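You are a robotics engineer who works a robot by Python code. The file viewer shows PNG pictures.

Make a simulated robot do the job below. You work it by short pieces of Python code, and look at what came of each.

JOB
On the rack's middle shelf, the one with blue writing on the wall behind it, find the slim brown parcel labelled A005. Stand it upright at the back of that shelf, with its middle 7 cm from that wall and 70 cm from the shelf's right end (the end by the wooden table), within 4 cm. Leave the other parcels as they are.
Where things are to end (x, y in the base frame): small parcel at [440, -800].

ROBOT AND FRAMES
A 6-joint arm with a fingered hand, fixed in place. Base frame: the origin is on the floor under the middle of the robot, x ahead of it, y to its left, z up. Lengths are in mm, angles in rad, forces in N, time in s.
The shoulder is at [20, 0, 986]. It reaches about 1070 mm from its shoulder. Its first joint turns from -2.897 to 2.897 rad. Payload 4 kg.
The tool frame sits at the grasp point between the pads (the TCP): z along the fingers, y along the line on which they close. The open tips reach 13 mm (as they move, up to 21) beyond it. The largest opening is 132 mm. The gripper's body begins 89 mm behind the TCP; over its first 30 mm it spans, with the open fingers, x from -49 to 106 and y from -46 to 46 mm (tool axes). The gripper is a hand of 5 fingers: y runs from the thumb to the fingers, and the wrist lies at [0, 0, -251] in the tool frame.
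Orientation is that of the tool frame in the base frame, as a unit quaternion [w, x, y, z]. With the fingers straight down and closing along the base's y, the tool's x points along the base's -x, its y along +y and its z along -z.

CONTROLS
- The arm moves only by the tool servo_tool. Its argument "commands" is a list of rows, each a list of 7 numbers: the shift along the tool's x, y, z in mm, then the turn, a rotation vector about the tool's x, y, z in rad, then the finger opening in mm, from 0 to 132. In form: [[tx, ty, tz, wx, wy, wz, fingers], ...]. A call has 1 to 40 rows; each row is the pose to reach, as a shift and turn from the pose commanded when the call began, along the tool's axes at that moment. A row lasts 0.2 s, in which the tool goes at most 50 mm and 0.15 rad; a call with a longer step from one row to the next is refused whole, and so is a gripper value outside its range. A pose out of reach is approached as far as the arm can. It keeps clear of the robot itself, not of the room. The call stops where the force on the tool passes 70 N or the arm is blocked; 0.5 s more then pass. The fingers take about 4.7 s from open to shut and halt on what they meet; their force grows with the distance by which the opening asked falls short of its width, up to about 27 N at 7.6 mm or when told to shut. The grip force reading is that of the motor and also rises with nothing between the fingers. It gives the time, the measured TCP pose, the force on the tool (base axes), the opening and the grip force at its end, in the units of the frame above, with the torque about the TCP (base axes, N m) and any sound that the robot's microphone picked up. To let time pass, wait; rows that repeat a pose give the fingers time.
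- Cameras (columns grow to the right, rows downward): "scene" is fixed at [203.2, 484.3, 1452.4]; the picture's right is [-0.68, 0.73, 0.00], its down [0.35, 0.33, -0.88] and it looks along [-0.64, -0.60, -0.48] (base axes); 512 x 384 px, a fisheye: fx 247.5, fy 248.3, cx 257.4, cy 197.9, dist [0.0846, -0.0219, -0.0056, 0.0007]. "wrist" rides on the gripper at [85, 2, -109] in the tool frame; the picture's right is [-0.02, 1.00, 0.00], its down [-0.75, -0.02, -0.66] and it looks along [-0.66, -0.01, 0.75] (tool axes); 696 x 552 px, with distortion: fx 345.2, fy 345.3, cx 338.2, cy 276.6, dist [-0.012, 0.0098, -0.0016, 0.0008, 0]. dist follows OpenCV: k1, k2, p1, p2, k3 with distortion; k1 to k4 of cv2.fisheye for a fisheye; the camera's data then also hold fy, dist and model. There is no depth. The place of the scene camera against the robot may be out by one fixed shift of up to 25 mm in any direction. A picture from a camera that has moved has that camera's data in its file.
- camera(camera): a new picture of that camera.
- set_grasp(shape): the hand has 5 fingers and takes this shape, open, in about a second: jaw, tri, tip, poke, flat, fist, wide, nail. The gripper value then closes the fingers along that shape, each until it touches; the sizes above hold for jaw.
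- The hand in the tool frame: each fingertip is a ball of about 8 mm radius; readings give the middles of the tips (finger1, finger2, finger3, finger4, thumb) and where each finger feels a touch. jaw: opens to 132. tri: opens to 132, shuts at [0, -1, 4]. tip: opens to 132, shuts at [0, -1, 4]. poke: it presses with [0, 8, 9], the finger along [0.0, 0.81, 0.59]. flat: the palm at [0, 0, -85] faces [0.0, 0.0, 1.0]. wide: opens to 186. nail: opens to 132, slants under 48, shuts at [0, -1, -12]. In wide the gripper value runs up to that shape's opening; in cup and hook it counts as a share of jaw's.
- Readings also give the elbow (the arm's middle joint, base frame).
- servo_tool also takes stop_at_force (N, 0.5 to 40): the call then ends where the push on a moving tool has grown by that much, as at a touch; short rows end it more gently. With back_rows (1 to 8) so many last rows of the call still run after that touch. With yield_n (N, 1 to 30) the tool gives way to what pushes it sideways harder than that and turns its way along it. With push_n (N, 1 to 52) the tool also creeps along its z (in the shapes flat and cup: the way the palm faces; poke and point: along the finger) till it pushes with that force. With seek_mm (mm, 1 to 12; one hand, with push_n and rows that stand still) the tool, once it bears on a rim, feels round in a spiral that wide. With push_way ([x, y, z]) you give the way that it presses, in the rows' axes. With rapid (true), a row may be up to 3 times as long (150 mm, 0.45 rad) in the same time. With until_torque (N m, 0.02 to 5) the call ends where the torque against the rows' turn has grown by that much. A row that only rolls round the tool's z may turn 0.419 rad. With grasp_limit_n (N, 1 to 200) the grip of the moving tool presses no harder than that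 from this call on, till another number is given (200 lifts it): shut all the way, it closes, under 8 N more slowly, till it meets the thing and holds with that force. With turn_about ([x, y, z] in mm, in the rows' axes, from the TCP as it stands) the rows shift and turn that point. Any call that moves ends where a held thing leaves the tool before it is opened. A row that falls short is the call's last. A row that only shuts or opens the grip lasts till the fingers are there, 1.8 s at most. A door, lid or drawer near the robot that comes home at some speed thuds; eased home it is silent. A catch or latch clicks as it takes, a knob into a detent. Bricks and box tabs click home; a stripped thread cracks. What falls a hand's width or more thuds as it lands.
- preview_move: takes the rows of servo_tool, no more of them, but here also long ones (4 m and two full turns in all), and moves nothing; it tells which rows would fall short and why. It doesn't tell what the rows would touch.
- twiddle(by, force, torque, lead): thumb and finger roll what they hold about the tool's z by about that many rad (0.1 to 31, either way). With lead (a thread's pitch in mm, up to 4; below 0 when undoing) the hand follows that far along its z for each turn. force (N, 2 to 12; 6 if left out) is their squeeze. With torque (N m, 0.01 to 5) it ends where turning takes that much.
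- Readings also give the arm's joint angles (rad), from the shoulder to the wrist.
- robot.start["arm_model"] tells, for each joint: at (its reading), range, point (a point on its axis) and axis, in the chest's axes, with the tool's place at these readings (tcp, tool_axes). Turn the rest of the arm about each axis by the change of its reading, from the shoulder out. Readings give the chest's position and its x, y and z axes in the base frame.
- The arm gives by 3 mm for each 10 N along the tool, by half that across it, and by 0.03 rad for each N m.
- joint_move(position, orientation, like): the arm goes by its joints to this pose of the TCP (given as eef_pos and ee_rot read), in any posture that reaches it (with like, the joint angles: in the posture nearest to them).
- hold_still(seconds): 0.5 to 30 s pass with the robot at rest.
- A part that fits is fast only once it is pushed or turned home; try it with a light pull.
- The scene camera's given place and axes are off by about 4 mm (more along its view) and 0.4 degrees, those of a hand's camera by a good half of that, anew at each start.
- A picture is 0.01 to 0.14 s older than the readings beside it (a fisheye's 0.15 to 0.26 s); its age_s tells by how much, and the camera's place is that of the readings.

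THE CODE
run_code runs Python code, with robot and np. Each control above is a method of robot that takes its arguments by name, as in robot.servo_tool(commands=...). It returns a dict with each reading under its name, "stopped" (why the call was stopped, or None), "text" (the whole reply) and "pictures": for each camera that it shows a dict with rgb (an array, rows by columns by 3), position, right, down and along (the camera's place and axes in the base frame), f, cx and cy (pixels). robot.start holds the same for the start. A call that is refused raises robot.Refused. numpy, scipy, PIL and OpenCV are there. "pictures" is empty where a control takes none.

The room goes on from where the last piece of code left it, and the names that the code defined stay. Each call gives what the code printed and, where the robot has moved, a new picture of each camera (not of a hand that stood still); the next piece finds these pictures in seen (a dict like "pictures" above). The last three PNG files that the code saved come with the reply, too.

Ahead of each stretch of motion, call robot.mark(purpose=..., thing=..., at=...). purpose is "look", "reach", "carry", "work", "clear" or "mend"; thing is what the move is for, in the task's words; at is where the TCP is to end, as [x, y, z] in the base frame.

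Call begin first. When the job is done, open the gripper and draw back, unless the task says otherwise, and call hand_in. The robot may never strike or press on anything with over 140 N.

Request:
begin()

```text
The code runs in /workdir/runs/start0.
clock: 0.0
eef_pos: [434.8, -87.1, 1096.1]
ee_rot: [0.0, 0.0, 1.0, 0.0]
contact_force: [-0.3, -0.2, 0.1]
moment: [0.0, -0.02, -0.01]
opening: 131.8
grasp_force: 0.0
shape: jaw
fingertips: [[34.2, 73.7, 5.2], [11.3, 73.6, 5.0], [-12.5, 74.5, 4.9], [-35.6, 74.5, 5.6], [-0.4, -75.7, 2.9]]
joint angles: [0.206, 0.075, 0.0, 1.854, 0.0, 1.211, -1.777]
elbow: [93.7, -13.0, 1437.7]
chest position: [1.0, 0.6, 985.6]
chest axes: [[1.0, 0.0, 0.0], [0.0, 1.0, 0.0], [0.0, 0.0, 1.0]]
at 0 s; pictures: scene, wrist
```

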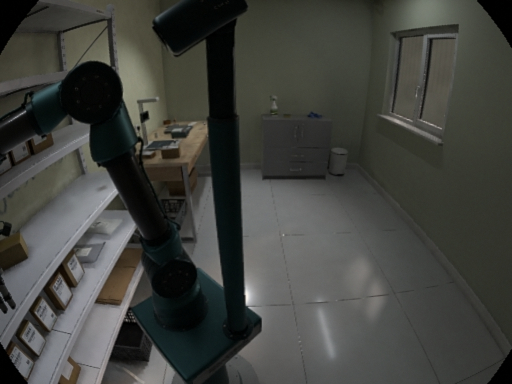

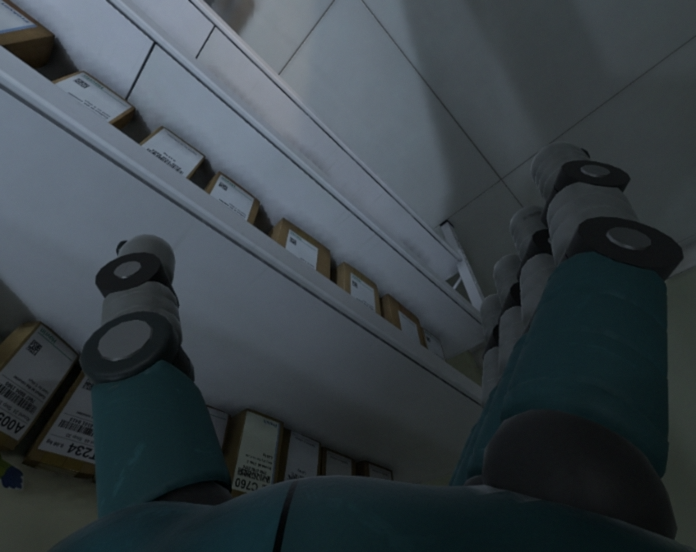

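```python
from PIL import Image
import cv2, json
s=robot.start
for k,v in s.items():
    if k not in('pictures','text'): print(k,v)
for n,p in s['pictures'].items():
    print(n,{k:v for k,v in p.items() if k!='rgb'})
def save(p,name,sc=2,g=0.6,crop=None,rot=0):
    a=p['rgb'] if isinstance(p,dict) else p
    a=(255*(np.array(a)/255.)**g).astype(np.uint8)
    if crop: a=a[crop[1]:crop[3],crop[0]:crop[2]]
    a=cv2.resize(a,None,fx=sc,fy=sc,interpolation=cv2.INTER_CUBIC)
    if rot: a=np.rot90(a,rot)
    Image.fromarray(a).save(name)
save(s['pictures']['scene'],'s0.png',3)
save(s['pictures']['wrist'],'w0.png',2)
```

```text
stopped None
clock 0.0
eef_pos [434.8, -87.1, 1096.1]
ee_rot [0.0, 0.0, 1.0, 0.0]
contact_force [-0.3, -0.2, 0.1]
moment [0.0, -0.02, -0.01]
opening 131.8
grasp_force 0.0
shape jaw
fingertips [[34.2, 73.7, 5.2], [11.3, 73.6, 5.0], [-12.5, 74.5, 4.9], [-35.6, 74.5, 5.6], [-0.4, -75.7, 2.9]]
joint angles [0.206, 0.075, 0.0, 1.854, 0.0, 1.211, -1.777]
elbow [93.7, -13.0, 1437.7]
chest position [1.0, 0.6, 985.6]
chest axes [[1.0, 0.0, 0.0], [0.0, 1.0, 0.0], [0.0, 0.0, 1.0]]
arm_model {'at': [0.20647, 0.07575, 0.0, 1.85406, 0.0, 1.21161, -1.77727], 'range': [[-2.86234, 2.86234], [-1.46608, 2.05949], [0.0, 0.0], [0.03491, 2.56563], [-1.46608, 1.46608], [-2.00713, 2.00713], [-3.00197, 3.00197]], 'point': [[20.0, 0.0, -176.1], [20.0, 0.0, 0.0], [30.1, -2.1, 136.0], [93.1, -15.3, 450.4], [357.3, -70.7, 392.1], [434.3, -86.8, 362.6], [434.3, -86.8, 292.6]], 'axis': [[0.0, 0.0, -1.0], [0.205, 0.9788, 0.0], [0.0, 0.0, 0.0], [0.205, 0.9788, 0.0], [-0.344, 0.072, -0.9362], [0.2049, 0.9788, 0.0], [0.0001, 0.0, -1.0]], 'slides': [False, False, False, False, False, False, False], 'tcp': [434.3, -86.8, 111.2], 'tool_axes': [[-1.0, -0.0001, -0.0001], [-0.0001, 1.0, 0.0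], [0.0001, 0.0, -1.0]]}
scene {'position': array([ 203.2,  484.3, 1452.4]), 'right': array([-0.6825,  0.7309,  0.    ]), 'down': array([ 0.3516,  0.3283, -0.8767]), 'along': array([-0.6408, -0.5983, -0.4811]), 'f': 247.5, 'cx': 257.4, 'cy': 197.9, 'fy': 248.3, 'dist': array([ 0.0846, -0.0219, -0.0056,  0.0007]), 'model': 'fisheye', 'age_s': 0.193}
wrist {'position': array([ 349.3,  -83.4, 1205.7]), 'right': array([0.02  , 0.9998, 0.    ]), 'down': array([ 0.7527, -0.0151,  0.6583]), 'along': array([ 0.6582, -0.0131, -0.7529]), 'f': 345.2, 'cx': 338.2, 'cy': 276.6, 'fy': 345.3, 'dist': array([-0.012 ,  0.0098, -0.0016,  0.0008,  0.    ]), 'model': 'radial', 'age_s': 0.028}
at 0 s; pictures: s0.png, w0.png
```

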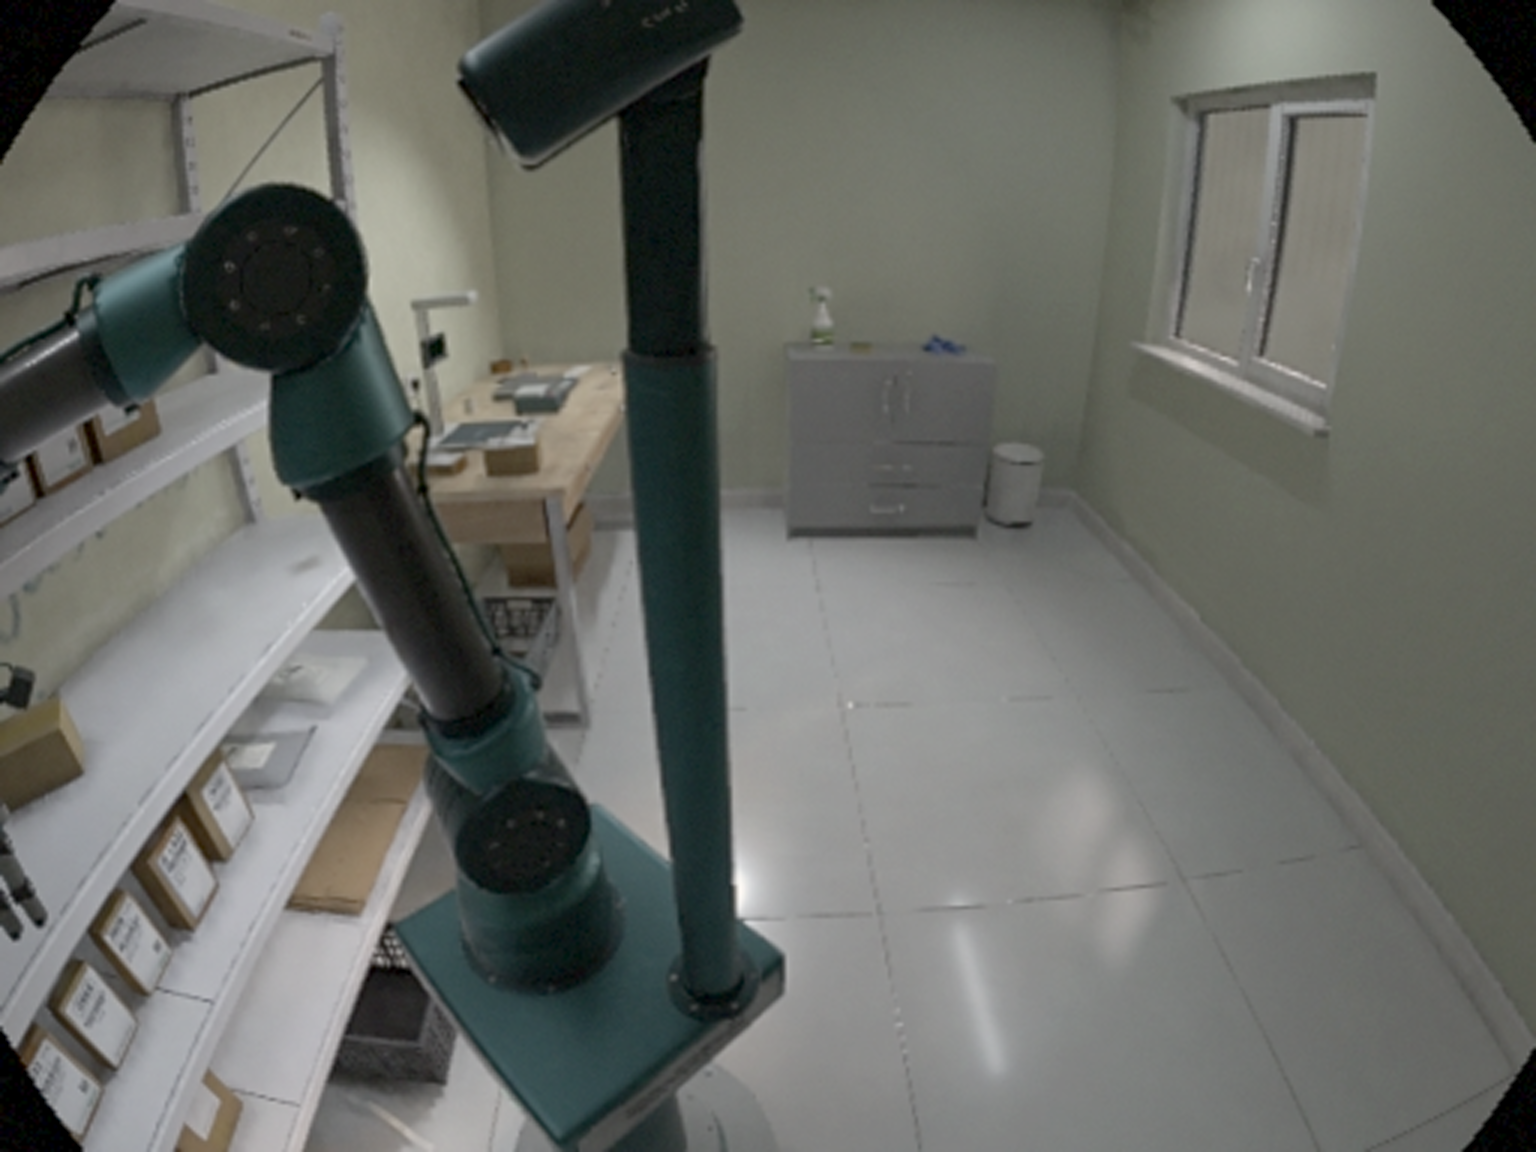

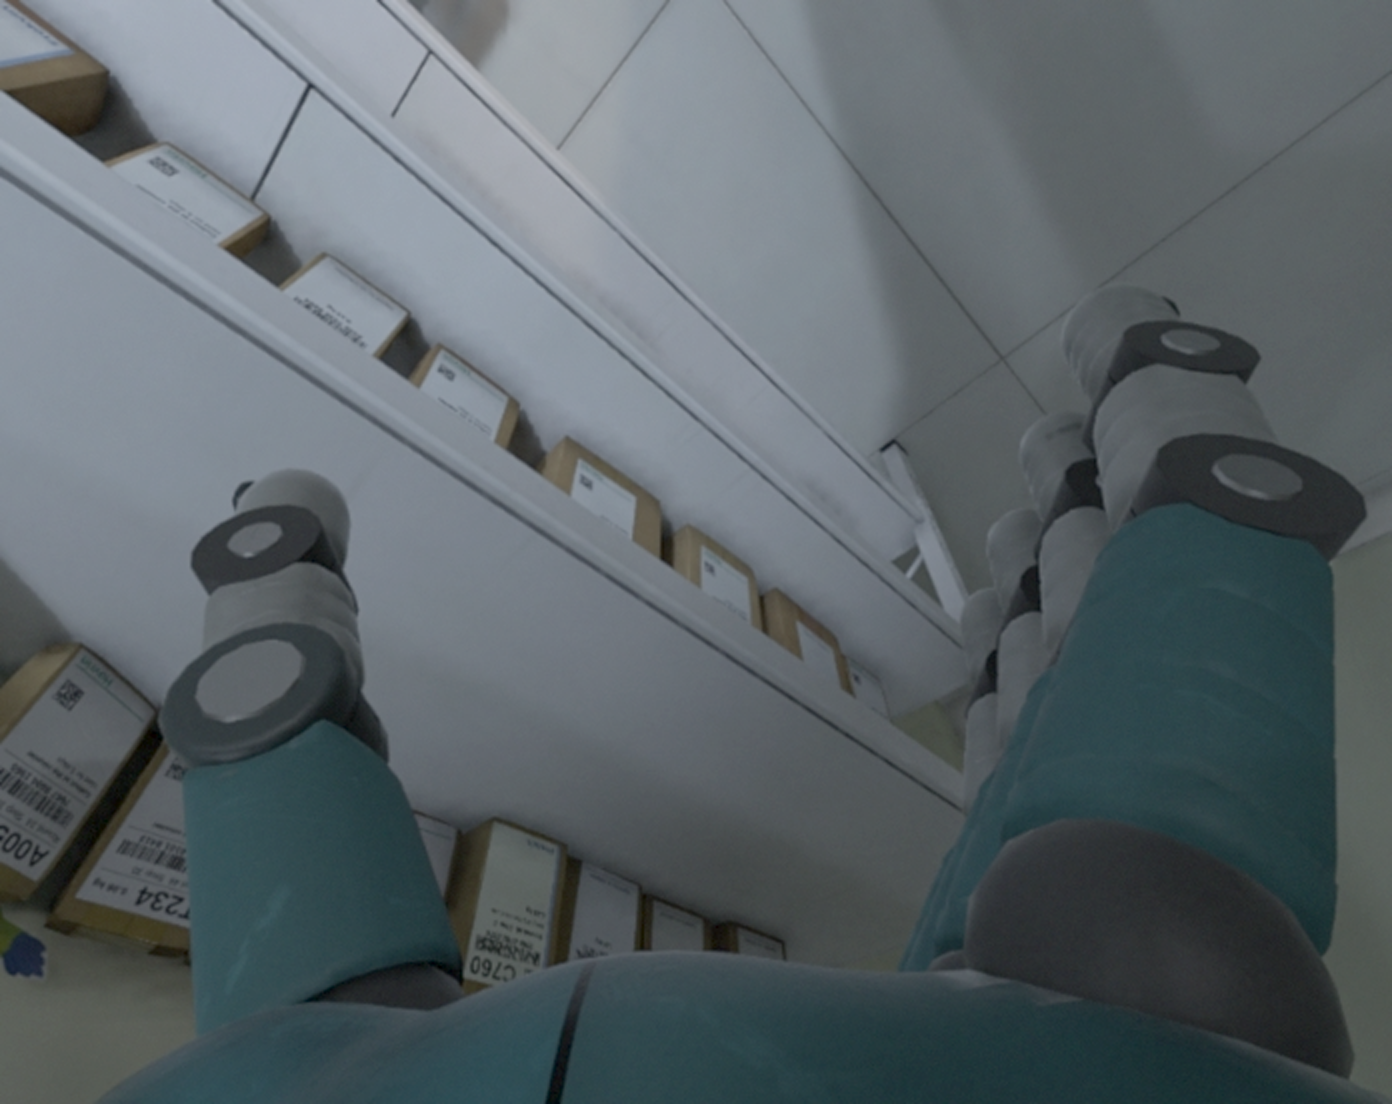

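```python
from scipy.spatial.transform import Rotation as Rot
np.set_printoptions(precision=3,suppress=True)
def K(p): return np.array([[p['f'],0,p['cx']],[0,p['fy'],p['cy']],[0,0,1.]])
def Rc(p): return np.array([p['right'],p['down'],p['along']]).T
def ray(p,u,v):
    pt=np.array([[[u,v]]],float)
    if p['model']=='fisheye': n=cv2.fisheye.undistortPoints(pt,K(p),np.array(p['dist']))[0,0]
    else: n=cv2.undistortPoints(pt,K(p),np.array(p['dist']))[0,0]
    d=Rc(p)@np.array([n[0],n[1],1]); return d/np.linalg.norm(d)
def proj(p,X):
    X=np.atleast_2d(np.array(X,float)); c=(X-p['position'])@Rc(p)
    if p['model']=='fisheye': return cv2.fisheye.projectPoints(c[None],np.zeros(3),np.zeros(3),K(p),np.array(p['dist']))[0][0]
    return cv2.projectPoints(c,np.zeros(3),np.zeros(3),K(p),np.array(p['dist']))[0][:,0]
def onz(p,u,v,z):
    d=ray(p,u,v); return p['position']+d*(z-p['position'][2])/d[2]
def tri(obs):
    A=np.zeros((3,3));b=np.zeros(3)
    for p,u,v in obs:
        d=ray(p,u,v);M=np.eye(3)-np.outer(d,d);A+=M;b+=M@p['position']
    X=np.linalg.solve(A,b)
    return X,[proj(p,X)[0]-[u,v] for p,u,v in obs]
S0=s['pictures']['scene'];W0=s['pictures']['wrist']
# stack several for noise
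def stack(cam,n=6):
    ps=[robot.camera(camera=cam)['pictures'][cam] for i in range(n)]
    q=dict(ps[0]); q['rgb']=np.mean([p['rgb'].astype(float) for p in ps],0); return q
S0s=stack('scene');W0s=stack('wrist')
save(S0s,'a.png',6,0.6,(0,110,170,384))
save(W0s,'b.png',5,0.5,(0,270,260,552))
def linedir(p,a,b):
    n=np.cross(ray(p,*a),ray(p,*b)); d=np.cross(n,[0,0,1]); d/=np.linalg.norm(d); return d,n/np.linalg.norm(n)
print(linedir(W0,(0,167/2),(960/2,808/2)))
print(linedir(W0,(0,92/2),(960/2,777/2)))
print(linedir(W0,(215/2,0),(955/2,648/2)))
print(linedir(W0,(380/2,0),(915/2,520/2)))
print(linedir(S0,(0,1010/3),(345/3,570/3)))
```

```text
(array([-0.709, -0.705,  0.   ]), array([ 0.561, -0.564,  0.606]))
(array([-0.712, -0.703,  0.   ]), array([ 0.584, -0.591,  0.556]))
(array([-0.713, -0.701,  0.   ]), array([ 0.652, -0.662,  0.369]))
(array([-0.709, -0.706,  0.   ]), array([ 0.682, -0.685,  0.256]))
(array([ 0.711,  0.703, -0.   ]), array([-0.421,  0.425, -0.801]))
at 0 s; pictures: a.png, b.png
```

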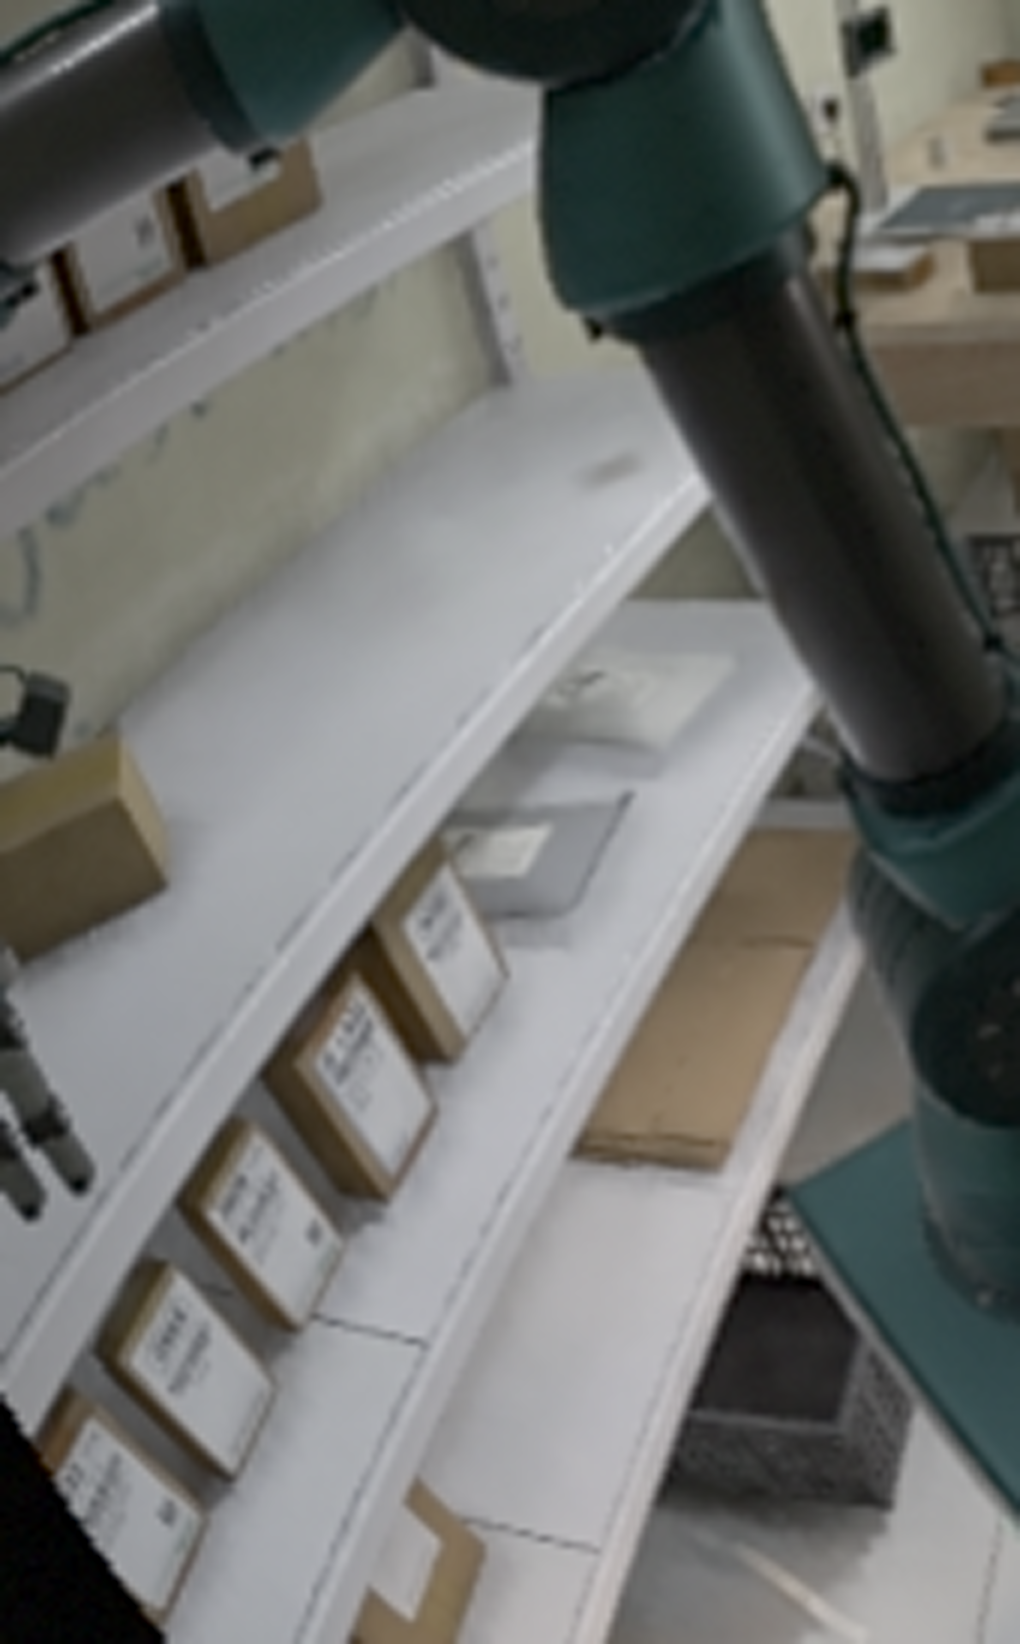

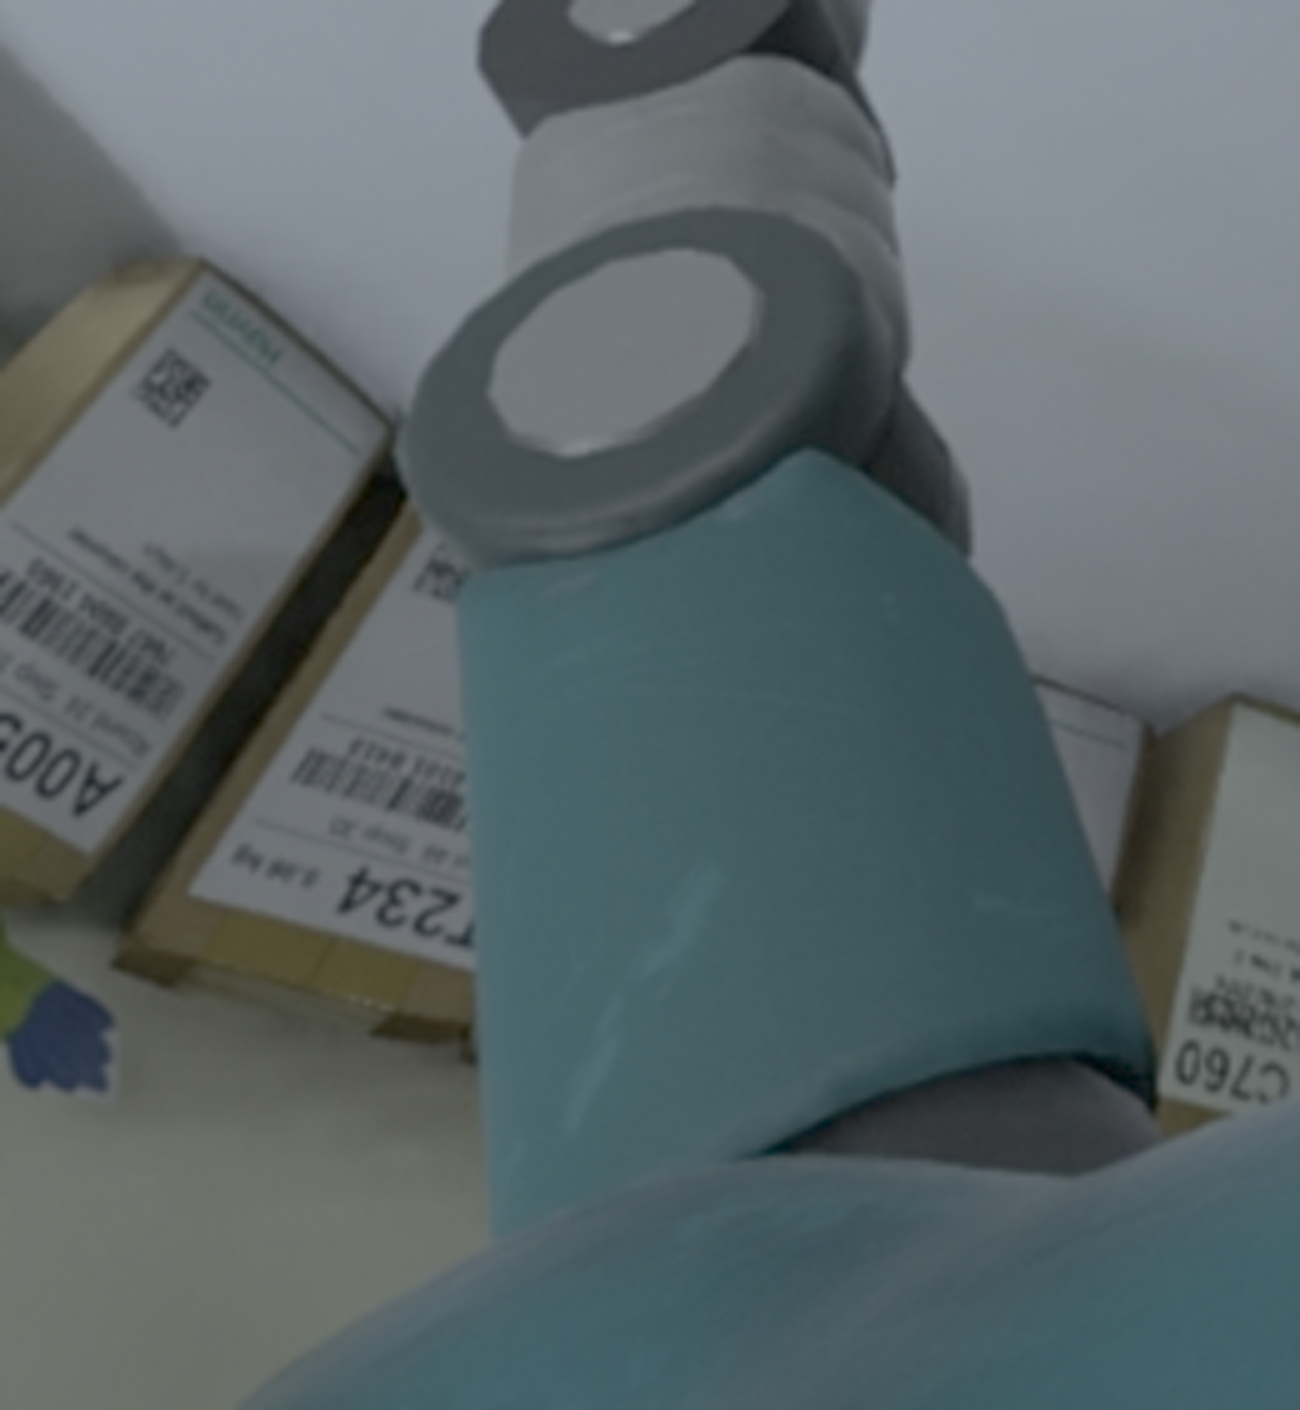

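```python
th=np.arctan2(0.7035,0.7107)
A=np.array([np.cos(th),np.sin(th),0]);B=np.array([np.sin(th),-np.cos(th),0]);Z=np.array([0,0,1.])
M=np.array([A,B,Z])
def rk(X): return M@np.array(X,float)
def bs(r): return M.T@np.array(r,float)
def onb(p,u,v,b):
    d=ray(p,u,v); return p['position']+d*(b-p['position']@B)/(d@B)
print('target',rk([440,-800,0]),'tcp',rk(s['eef_pos']))
# seam on lower shelf
for o in ([(W0,308/2,87/2),(S0,425/6,110+1343/6)],[(W0,430/2,53/2),(S0,598/6,110+1551/6)],[(W0,200/5,270+260/5),(S0,168/6,110+885/6)]):
    X,e=tri(o);print(rk(X),e)
for z in (890,900,910):
    print(z,'bottom corners',rk(onz(W0,200/5,270+260/5,z)),rk(onz(W0,398/5,270+430/5,z)),rk(onz(W0,110/5,270+272/5,z)))
    print('  scene',rk(onz(S0,168/6,110+885/6,z)),rk(onz(S0,25/6,110+962/6,z)), 'back',rk(onz(S0,300/6,110+565/6,z)),rk(onz(S0,510/6,110+385/6,z)))
for b in (520,535):
    print('upper',[rk(onb(S0,u/6,110+v/6,b)) for u,v in [(0,470),(0,535),(530,140),(530,195)]])
    print('this',[rk(onb(S0,u/6,110+v/6,b)) for u,v in [(400,800),(420,850),(700,470),(710,500)]])
```

```text
target [-250.091  878.097    0.   ] tcp [ 247.737  367.783 1096.1  ]
[ 48.909 553.889 589.739] [array([1.61, 2.86]), array([ 0.637, -0.532])]
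[ 59.352 553.041 288.099] [array([0.816, 1.815]), array([ 0.463, -0.422])]
[ 192.395  282.593 1184.853] [array([ 5547.753, -7301.8  ]), array([ -8.808, -10.755])]
890 bottom corners [144.45  850.744 890.   ] [210.297 895.815 890.   ] [127.993 873.831 890.   ]
  scene [-72.67  699.711 890.   ] [ 19.112 776.962 890.   ] back [-500.989  915.67   890.   ] [-907.344  929.856  890.   ]
900 bottom corners [145.879 833.457 900.   ] [209.641 877.1   900.   ] [129.943 855.813 900.   ]
  scene [-62.752 683.691 900.   ] [ 27.398 759.568 900.   ] back [-483.455  895.81   900.   ] [-882.585  909.744  900.   ]
910 bottom corners [147.308 816.17  910.   ] [208.984 858.386 910.   ] [131.894 837.795 910.   ]
  scene [-52.834 667.672 910.   ] [ 35.684 742.175 910.   ] back [-465.921  875.95   910.   ] [-857.825  889.632  910.   ]
upper [array([  23.003,  520.   , 1241.481]), array([  37.784,  520.   , 1214.447]), array([-499.235,  520.   , 1249.497]), array([-484.027,  520.   , 1211.46 ])]
this [array([-151.201,  520.   ,  914.603]), array([-148.074,  520.   ,  875.395]), array([-624.773,  520.   ,  913.342]), array([-627.723,  520.   ,  881.629])]
upper [array([  13.392,  535.   , 1237.094]), array([  28.481,  535.   , 1209.498]), array([-519.707,  535.   , 1245.277]), array([-504.182,  535.   , 1206.449])]
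this [array([-164.435,  535.   ,  903.418]), array([-161.243,  535.   ,  863.395]), array([-647.856,  535.   ,  902.131]), array([-650.867,  535.   ,  869.759])]
at 0 s; pictures: none, as the robot has not moved
```

```python
from scipy.optimize import least_squares
am=s['arm_model'];CH=np.array(s['chest position'])
def fk(q):
    R=np.eye(3);t=np.zeros(3);pts=[];axs=[]
    for i in range(7):
        p=np.array(am['point'][i]);ax=np.array(am['axis'][i])
        pts.append(R@p+t+CH);axs.append(R@ax)
        if np.linalg.norm(ax)>0:
            Ri=Rot.from_rotvec(ax/np.linalg.norm(ax)*(q[i]-am['at'][i])).as_matrix()
            t=R@(p-Ri@p)+t;R=R@Ri
    return R@np.array(am['tcp'])+t+CH,R@np.array(am['tool_axes']).T,np.array(pts),np.array(axs)
rg=np.array(am['range']);idx=[0,1,3,4,5,6]
def ik(P,R,q0):
    def f(x):
        q=np.zeros(7);q[idx]=x;p,r,_,_=fk(q)
        return np.r_[p-P,300*Rot.from_matrix(r@R.T).as_rotvec()]
    r=least_squares(f,np.clip(np.array(q0)[idx],rg[idx,0]+1e-4,rg[idx,1]-1e-4),bounds=(rg[idx,0],rg[idx,1]))
    q=np.zeros(7);q[idx]=r.x;return q,np.linalg.norm(r.fun)
def ori(yaw,pitch,roll=0):
    # yaw deg from the shelf's depth direction toward +a (left); pitch down; roll 0 = camera on top
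    y,p=np.radians([yaw,pitch]);h=B*np.cos(y)+A*np.sin(y)
    z=h*np.cos(p)-Z*np.sin(p);x=h*np.sin(p)+Z*np.cos(p)
    return np.array([x,np.cross(z,x),z]).T@Rot.from_rotvec([0,0,np.radians(roll)]).as_matrix()
q0=np.array(s['joint angles']);print(fk(q0)[:2])
print(rk(onz(S0,165/6,110+825/6,902)))
qg=[0.8,0,2.2,0,-0.8,1.57]
for r,y,p in [((60,520,1100),0,10),((100,500,1100),0,15),((150,500,1100),-15,10),((200,500,1080),-25,5),((-250,860,1000),0,0),((-250,860,1000),-15,10),((170,866,1000),-34,0),((-60,710,1000),50,0)]:
    q,e=ik(bs(r),ori(y,p),qg);print(r,y,p,q,round(e,1),[rk(x).round() for x in fk(q)[2][3:6]])
```

```text
(array([ 435.429,  -86.024, 1097.139]), array([[-1.   , -0.   ,  0.001],
       [-0.   ,  1.   , -0.   ],
       [-0.001, -0.   , -1.   ]]))
[-118.533  736.566  902.   ]
Traceback (most recent call last):
  File "code4", line 29, in <module>
    q,e=ik(bs(r),ori(y,p),qg);print(r,y,p,q,round(e,1),[rk(x).round() for x in fk(q)[2][3:6]])
        ~~^^^^^^^^^^^^^^^^^^^
  File "code4", line 18, in ik
    r=least_squares(f,np.clip(np.array(q0)[idx],rg[idx,0]+1e-4,rg[idx,1]-1e-4),bounds=(rg[idx,0],rg[idx,1]))
                              ~~~~~~~~~~~~^^^^^
IndexError: index 6 is out of bounds for axis 0 with size 6
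at 0 s; pictures: none, as the robot has not moved
```

```python
qg=[0.8,0,0,2.2,0,-0.8,1.57]
for r,y,p in [((60,520,1100),0,10),((100,500,1100),0,15),((150,500,1100),-15,10),((200,500,1080),-25,5),((-250,860,1000),0,0),((-250,860,1000),-15,10),((170,866,1000),-34,0),((-60,710,1000),50,0),((-60,710,1000),-40,0)]:
    q,e=ik(bs(r),ori(y,p),qg);print(r,y,p,q,round(e,1),[rk(x).round() for x in fk(q)[2][3:6]])
save(S0s,'a.png',16,0.6,(0,210,60,290))
```

```text
(60, 520, 1100) 0 10 [ 0.503  0.041  0.     2.566  0.403 -0.784  1.922] 15.5 [array([  32.,   71., 1438.]), array([  81.,  238., 1224.]), array([  61.,  285., 1157.])]
(100, 500, 1100) 0 15 [ 0.274  0.002  0.     2.566  0.608 -0.582  2.093] 10.2 [array([  36.,   50., 1440.]), array([ 126.,  209., 1233.]), array([ 102.,  265., 1175.])]
(150, 500, 1100) -15 10 [-0.144  0.286  0.     2.509  1.269 -0.283  2.719] 0.0 [array([ 150.,  114., 1410.]), array([ 255.,  191., 1167.]), array([ 214.,  261., 1144.])]
(200, 500, 1080) -25 5 [-0.269  0.519  0.     2.332  1.466 -0.046  2.845] 0.0 [array([ 243.,  142., 1361.]), array([ 344.,  199., 1110.]), array([ 306.,  273., 1102.])]
(-250, 860, 1000) 0 0 [ 1.292  0.937  0.     1.463 -0.682 -0.703  1.087] 0.0 [array([-172.,  357., 1222.]), array([-275.,  545., 1048.]), array([-250.,  609., 1000.])]
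(-250, 860, 1000) -15 10 [ 1.122  0.815  0.     1.544 -0.083 -0.611  1.511] 0.0 [array([-101.,  353., 1268.]), array([-173.,  563., 1103.]), array([-186.,  621., 1044.])]
(170, 866, 1000) -34 0 [ 0.249  1.142  0.     1.03   1.204 -0.241  2.126] 0.0 [array([ 237.,  383., 1138.]), array([ 365.,  596., 1017.]), array([ 311.,  658., 1000.])]
(-60, 710, 1000) 50 0 [ 1.387  0.947  0.     1.585 -1.466 -0.081  0.616] 14.5 [array([-205.,  339., 1219.]), array([-312.,  496., 1018.]), array([-246.,  547., 1010.])]
(-60, 710, 1000) -40 0 [ 0.459  0.841  0.     1.949  1.367 -0.504  2.737] 0.0 [array([ 135.,  360., 1259.]), array([ 177.,  485., 1016.]), array([ 102.,  517., 1000.])]
at 0 s; pictures: a.png
```

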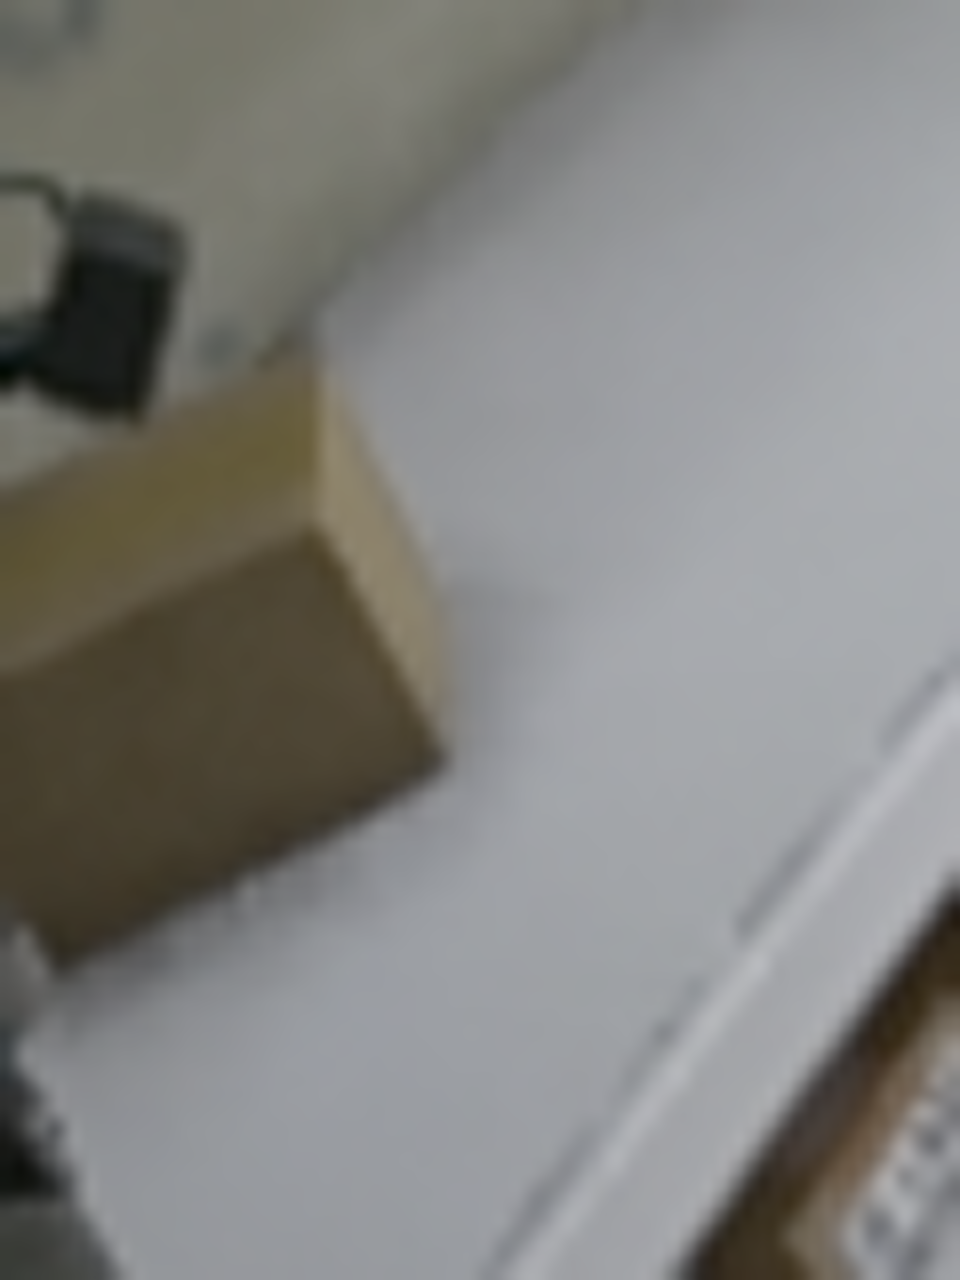

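```python
ZS=902
obst={'shelf':((0,740,ZS-20),(2000,210,20),0),'upper':((0,740,1226),(2000,210,22),0),'upar':((0,750,1340),(2000,170,100),0),'wall':((0,1048,1000),(2000,100,1000),0),
 'box':((-45,748,ZS+50),(62,42,50),40)}
def dbox(P,o):
    c,h,an=o;L=(P-np.array(c))@Rot.from_rotvec([0,0,np.radians(an)]).as_matrix()
    d=np.abs(L)-np.array(h);return np.linalg.norm(np.maximum(d,0),axis=1)+np.minimum(d.max(1),0)
def grid(xs,ys,zs): return np.array([[x,y,z] for x in xs for y in ys for z in zs],float)
def handpts(op=132):
    w=op/2+20
    return np.r_[grid([-51,0,51],[max(w,55)],[-90,-60,-30]),grid([-45,-15,15,45],[w-3],[-10,13]),grid([-12,12],[-max(w,55)],[-90,-60,-30]),grid([-10,10],[-w],[-10,13]),grid([-51,0,51],[-46,0,46],[-89,-138,-180]),grid([70,115],[-25,25],[-150,-85])]
def clear(q,op=132,extra=None):
    p,R,pts,ax=fk(q);H=(handpts(op)@R.T+p)@M.T
    out={}
    arm=np.r_[np.linspace(pts[1],pts[3],10),np.linspace(pts[3],pts[4],10),np.linspace(pts[4],pts[5],4),np.linspace(pts[5],pts[6],4)]@M.T
    rad=np.r_[[65]*10,np.linspace(60,50,10),[50]*8]
    for k,o in obst.items():
        out[k]=(int(dbox(H,o).min()),int((dbox(arm,o)-rad).min()))
    return out
q1,e=ik(bs((215,560,1050)),ori(-8,5),qg);print(q1,e)
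for t in np.linspace(0,1,11):
    q=q0+(q1-q0)*t;p,R,_,_=fk(q)
    print(round(t,1),rk(p).round(),'cam',rk(p+R@[85,2,-109]).round(),rk(R@[-.66,-.01,.75]).round(2),clear(q))
```

```text
[-0.095  0.558  0.     2.392  1.359 -0.513  2.871] 1.3325719882779576e-13
0.0 [ 249.  367. 1097.] cam [ 190.  306. 1206.] [ 0.46  0.47 -0.75] {'shelf': (205, 360), 'upper': (94, 115), 'upar': (144, 162), 'wall': (510, 530), 'box': (361, 468)}
0.1 [ 252.  399. 1059.] cam [ 235.  306. 1160.] [ 0.13  0.71 -0.69] {'shelf': (179, 319), 'upper': (84, 98), 'upar': (138, 148), 'wall': (497, 516), 'box': (343, 442)}
0.2 [ 244.  429. 1026.] cam [ 278.  328. 1115.] [-0.25  0.76 -0.59] {'shelf': (124, 281), 'upper': (74, 87), 'upar': (128, 141), 'wall': (449, 505), 'box': (343, 419)}
0.3 [ 229.  458. 1000.] cam [ 305.  370. 1076.] [-0.57  0.65 -0.5 ] {'shelf': (91, 248), 'upper': (65, 84), 'upar': (124, 142), 'wall': (399, 497), 'box': (305, 399)}
0.4 [210. 484. 983.] cam [ 313.  421. 1051.] [-0.78  0.45 -0.44] {'shelf': (84, 220), 'upper': (79, 89), 'upar': (139, 150), 'wall': (376, 493), 'box': (246, 383)}
0.5 [190. 507. 977.] cam [ 303.  468. 1046.] [-0.85  0.25 -0.46] {'shelf': (83, 198), 'upper': (97, 100), 'upar': (147, 161), 'wall': (356, 491), 'box': (212, 371)}
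0.6 [173. 527. 981.] cam [ 284.  500. 1059.] [-0.82  0.15 -0.54] {'shelf': (35, 183), 'upper': (96, 111), 'upar': (138, 173), 'wall': (344, 491), 'box': (198, 363)}
0.7 [165. 544. 993.] cam [ 263.  511. 1085.] [-0.73  0.18 -0.66] {'shelf': (15, 173), 'upper': (73, 122), 'upar': (128, 184), 'wall': (350, 494), 'box': (196, 359)}
0.8 [ 168.  555. 1012.] cam [ 247.  503. 1113.] [-0.58  0.32 -0.75] {'shelf': (46, 168), 'upper': (64, 133), 'upar': (109, 194), 'wall': (365, 499), 'box': (197, 360)}
0.9 [ 185.  561. 1032.] cam [ 235.  483. 1134.] [-0.37  0.52 -0.77] {'shelf': (90, 168), 'upper': (44, 142), 'upar': (103, 203), 'wall': (354, 507), 'box': (202, 366)}
1.0 [ 215.  560. 1050.] cam [ 227.  460. 1144.] [-0.09  0.68 -0.72] {'shelf': (101, 171), 'upper': (51, 153), 'upar': (113, 214), 'wall': (362, 516), 'box': (217, 377)}
at 0 s; pictures: none, as the robot has not moved
```

```python
P0=np.array(s['eef_pos']);P1=bs((190,570,1050));R1=ori(-8,8)
q1,e=ik(P1,R1,qg);print(q1,e)
def path1(t): return P0+(P1-P0)*t,fk(q0+(q1-q0)*t)[1]
q=q0
for t in np.linspace(0,1,11):
    p,R=path1(t);q,e=ik(p,R,q)
    print(round(t,1),q.round(2),round(e),'cam',rk(p+R@[85,2,-109]).round(),rk(R@[-.66,-.01,.75]).round(2),clear(q))
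Rw=np.diag([-1,1,-1.]).T@Rc(W0);tw=np.diag([-1,1,-1.]).T@(W0['position']-P0)
def vcam(p,R):
    c=dict(W0);c['position']=p+R@tw;c['right'],c['down'],c['along']=(R@Rw).T;return c
for t in (0.1,0.15,0.2,0.25,0.3,1):
    c=vcam(*path1(t));print(t,proj(c,[bs(x) for x in [(146,833,902),(146,833,1050),(210,877,902),(210,877,1050),(27,760,902),(-250,878,902)]]).round().tolist())
```

```text
[-0.019  0.496  0.     2.398  1.24  -0.552  2.754] 3.446621443498494e-13
0.0 [ 0.21  0.07  0.    1.86 -0.    1.21 -1.78] 0 cam [ 189.  306. 1205.] [ 0.46  0.47 -0.75] {'shelf': (204, 359), 'upper': (93, 115), 'upar': (143, 162), 'wall': (510, 530), 'box': (360, 467)}
0.1 [ 0.18  0.07  0.    1.88  0.14  1.11 -1.34] 0 cam [ 224.  295. 1192.] [ 0.15  0.71 -0.68] {'shelf': (211, 353), 'upper': (92, 111), 'upar': (145, 160), 'wall': (508, 528), 'box': (350, 460)}
0.2 [ 0.13  0.07  0.    1.91  0.31  1.   -0.91] 0 cam [ 265.  306. 1175.] [-0.22  0.78 -0.59] {'shelf': (190, 345), 'upper': (71, 110), 'upar': (131, 159), 'wall': (472, 527), 'box': (359, 456)}
0.3 [ 0.07  0.08  0.    1.94  0.48  0.87 -0.48] 0 cam [ 301.  338. 1159.] [-0.54  0.68 -0.5 ] {'shelf': (181, 335), 'upper': (40, 110), 'upar': (99, 160), 'wall': (429, 528), 'box': (343, 454)}
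0.4 [ 0.    0.11  0.    1.98  0.63  0.73 -0.04] 0 cam [ 323.  381. 1148.] [-0.74  0.49 -0.46] {'shelf': (181, 322), 'upper': (34, 112), 'upar': (92, 162), 'wall': (411, 530), 'box': (303, 451)}
0.5 [-0.06  0.15  0.    2.02  0.77  0.57  0.41] 0 cam [ 328.  424. 1145.] [-0.82  0.3  -0.48] {'shelf': (162, 304), 'upper': (38, 113), 'upar': (99, 164), 'wall': (396, 531), 'box': (283, 446)}
0.6 [-0.1   0.2   0.    2.08  0.88  0.39  0.87] 0 cam [ 320.  457. 1150.] [-0.8   0.19 -0.57] {'shelf': (122, 281), 'upper': (29, 113), 'upar': (86, 168), 'wall': (381, 530), 'box': (273, 438)}
0.7 [-0.12  0.26  0.    2.15  0.97  0.2   1.33] 0 cam [ 302.  475. 1159.] [-0.71  0.2  -0.68] {'shelf': (95, 256), 'upper': (28, 116), 'upar': (87, 174), 'wall': (381, 529), 'box': (261, 426)}
0.8 [-0.12  0.33  0.    2.23  1.06 -0.02  1.8 ] 0 cam [ 276.  478. 1164.] [-0.55  0.31 -0.77] {'shelf': (94, 228), 'upper': (22, 122), 'upar': (83, 183), 'wall': (385, 524), 'box': (243, 408)}
0.9 [-0.09  0.41  0.    2.32  1.14 -0.27  2.28] 0 cam [ 243.  475. 1161.] [-0.35  0.49 -0.8 ] {'shelf': (112, 199), 'upper': (30, 131), 'upar': (91, 192), 'wall': (369, 517), 'box': (219, 384)}
1.0 [-0.02  0.5   0.    2.4   1.24 -0.55  2.75] 0 cam [ 201.  475. 1149.] [-0.08  0.65 -0.76] {'shelf': (101, 171), 'upper': (37, 138), 'upar': (98, 199), 'wall': (351, 505), 'box': (194, 354)}
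0.1 [[223.0, 356.0], [196.0, 452.0], [260.0, 374.0], [242.0, 465.0], [140.0, 320.0], [-31.0, 334.0]]
0.15 [[294.0, 351.0], [284.0, 443.0], [332.0, 363.0], [329.0, 451.0], [213.0, 329.0], [88.0, 362.0]]
0.2 [[355.0, 334.0], [360.0, 425.0], [396.0, 340.0], [407.0, 428.0], [274.0, 326.0], [177.0, 371.0]]
0.25 [[409.0, 307.0], [429.0, 397.0], [454.0, 306.0], [480.0, 394.0], [326.0, 312.0], [250.0, 368.0]]
0.3 [[455.0, 270.0], [491.0, 360.0], [504.0, 259.0], [548.0, 348.0], [370.0, 291.0], [310.0, 355.0]]
1 [[344.0, 185.0], [343.0, 46.0], [290.0, 170.0], [271.0, 36.0], [459.0, 212.0], [618.0, 138.0]]
at 0 s; pictures: none, as the robot has not moved
```

```python
r0=rk(P0);r1=np.array([190,560,1040.])
q1,e=ik(bs(r1),R1,qg)
def path1(t):
    r=r0+(r1-r0)*np.array([t,t**1.7,1-(1-t)**3]);return bs(r),fk(q0+(q1-q0)*t)[1]
q=q0
for t in np.linspace(0,1,11):
    p,R=path1(t);q,e=ik(p,R,q);c=clear(q)
    print(round(t,1),q.round(2),round(e),c['shelf'],c['upper'])
cmd=[P0.copy(),np.diag([-1,1,-1.])]
def rows(poses,op):
    p0,R0=cmd;ops=np.broadcast_to(op,len(poses))
    return [[float(x) for x in np.r_[R0.T@(p-p0),Rot.from_matrix(R0.T@R).as_rotvec(),o]] for (p,R),o in zip(poses,ops)]
def show(r):
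    w,x,y,z=r['ee_rot'];R=Rot.from_quat([x,y,z,w]).as_matrix()
    print('stopped',r['stopped'],'tcp',rk(r['eef_pos']).round(1),'err',(np.array(r['eef_pos'])-cmd[0]).round(1),Rot.from_matrix(R@cmd[1].T).as_rotvec().round(3));print(r['text'])
def go(poses,op,**kw):
    global last
    r=robot.servo_tool(commands=rows(poses,op),**kw);last=r
    if r['stopped'] is None: cmd[0],cmd[1]=poses[-1][0].copy(),poses[-1][1].copy()
    else:
        w,x,y,z=r['ee_rot'];cmd[0]=np.array(r['eef_pos']);cmd[1]=Rot.from_quat([x,y,z,w]).as_matrix()
    show(r);return r
ps=[path1(t) for t in np.linspace(0,0.2,9)[1:]]
pv=robot.preview_move(commands=rows(ps,132));print(pv['text'])
robot.mark(purpose='reach',thing='slim brown parcel labelled A005',at=[float(x) for x in ps[-1][0]])
r=go(ps,132)
```

```text
0.0 [ 0.21  0.07  0.    1.86 -0.    1.21 -1.78] 0 (204, 359) (93, 115)
0.1 [ 0.16  0.05  0.    1.94  0.14  1.08 -1.31] 0 (212, 350) (110, 126)
0.2 [ 0.08  0.04  0.    2.    0.31  0.96 -0.84] 0 (182, 341) (102, 136)
0.3 [-0.    0.05  0.    2.05  0.48  0.84 -0.38] 0 (174, 331) (80, 144)
0.4 [-0.08  0.09  0.    2.09  0.65  0.7   0.08] 0 (162, 318) (78, 150)
0.5 [-0.15  0.14  0.    2.14  0.8   0.56  0.54] 0 (175, 302) (85, 153)
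0.6 [-0.19  0.21  0.    2.19  0.92  0.4   1.01] 0 (135, 281) (71, 155)
0.7 [-0.21  0.28  0.    2.25  1.03  0.22  1.47] 0 (95, 257) (68, 156)
0.8 [-0.19  0.36  0.    2.31  1.12  0.    1.93] 0 (78, 230) (57, 157)
0.9 [-0.14  0.44  0.    2.38  1.2  -0.25  2.39] 0 (98, 201) (56, 157)
1.0 [-0.04  0.52  0.    2.43  1.29 -0.55  2.83] 0 (91, 170) (51, 152)
every row is in reach
fingertips at the last pose, as now bent (base frame): [[485.0, -40.0, 1057.0], [495.0, -59.0, 1062.0], [506.0, -80.0, 1067.0], [517.0, -100.0, 1072.0], [368.0, -140.0, 1066.0]]
stopped None tcp [ 238.   379.7 1069.7] err [0.9 1.7 1. ] [ 0.002 -0.005  0.001]
clock: 2.1
eef_pos: [436.3, -102.4, 1069.7]
ee_rot: [0.093, 0.511, 0.853, -0.051]
contact_force: [0.4, 0.0, -1.0]
moment: [-0.03, 0.0, -0.01]
opening: 131.8
grasp_force: 0.0
shape: jaw
fingertips: [[34.2, 73.7, 5.2], [11.3, 73.6, 5.0], [-12.5, 74.5, 4.9], [-35.6, 74.5, 5.6], [-0.4, -75.7, 2.9]]
joint angles: [0.08, 0.04, 0.0, 2.0, 0.309, 0.958, -0.838]
elbow: [80.6, -3.7, 1437.6]
joints allow a turn about the tool's z of: [3.84, -2.094]
chest position: [1.0, 0.7, 985.6]
chest axes: [[1.0, 0.0, 0.0], [0.0, 1.0, -0.0001], [0.0, 0.0001, 1.0]]
at 2 s; pictures: scene, wrist
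```

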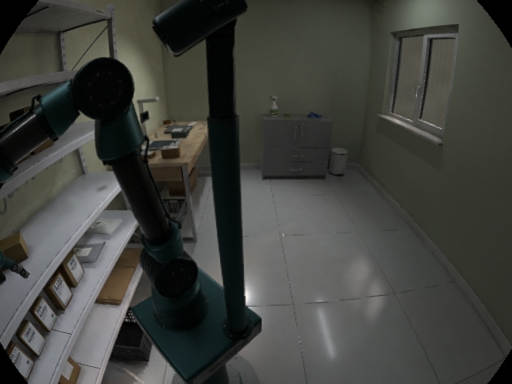

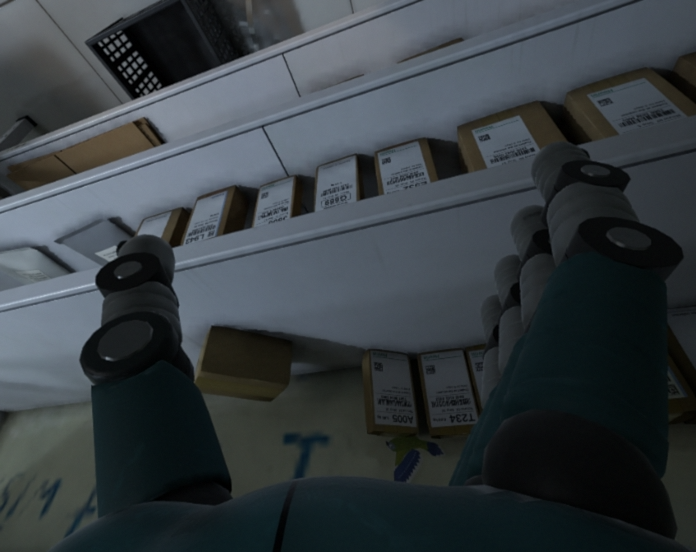

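```python
W1=stack('wrist')
save(W1,'a.png',9,0.5,(340,330,500,470))
save(W1,'b.png',8,0.5,(170,300,370,430))
```

```text
at 2 s; pictures: a.png, b.png
```

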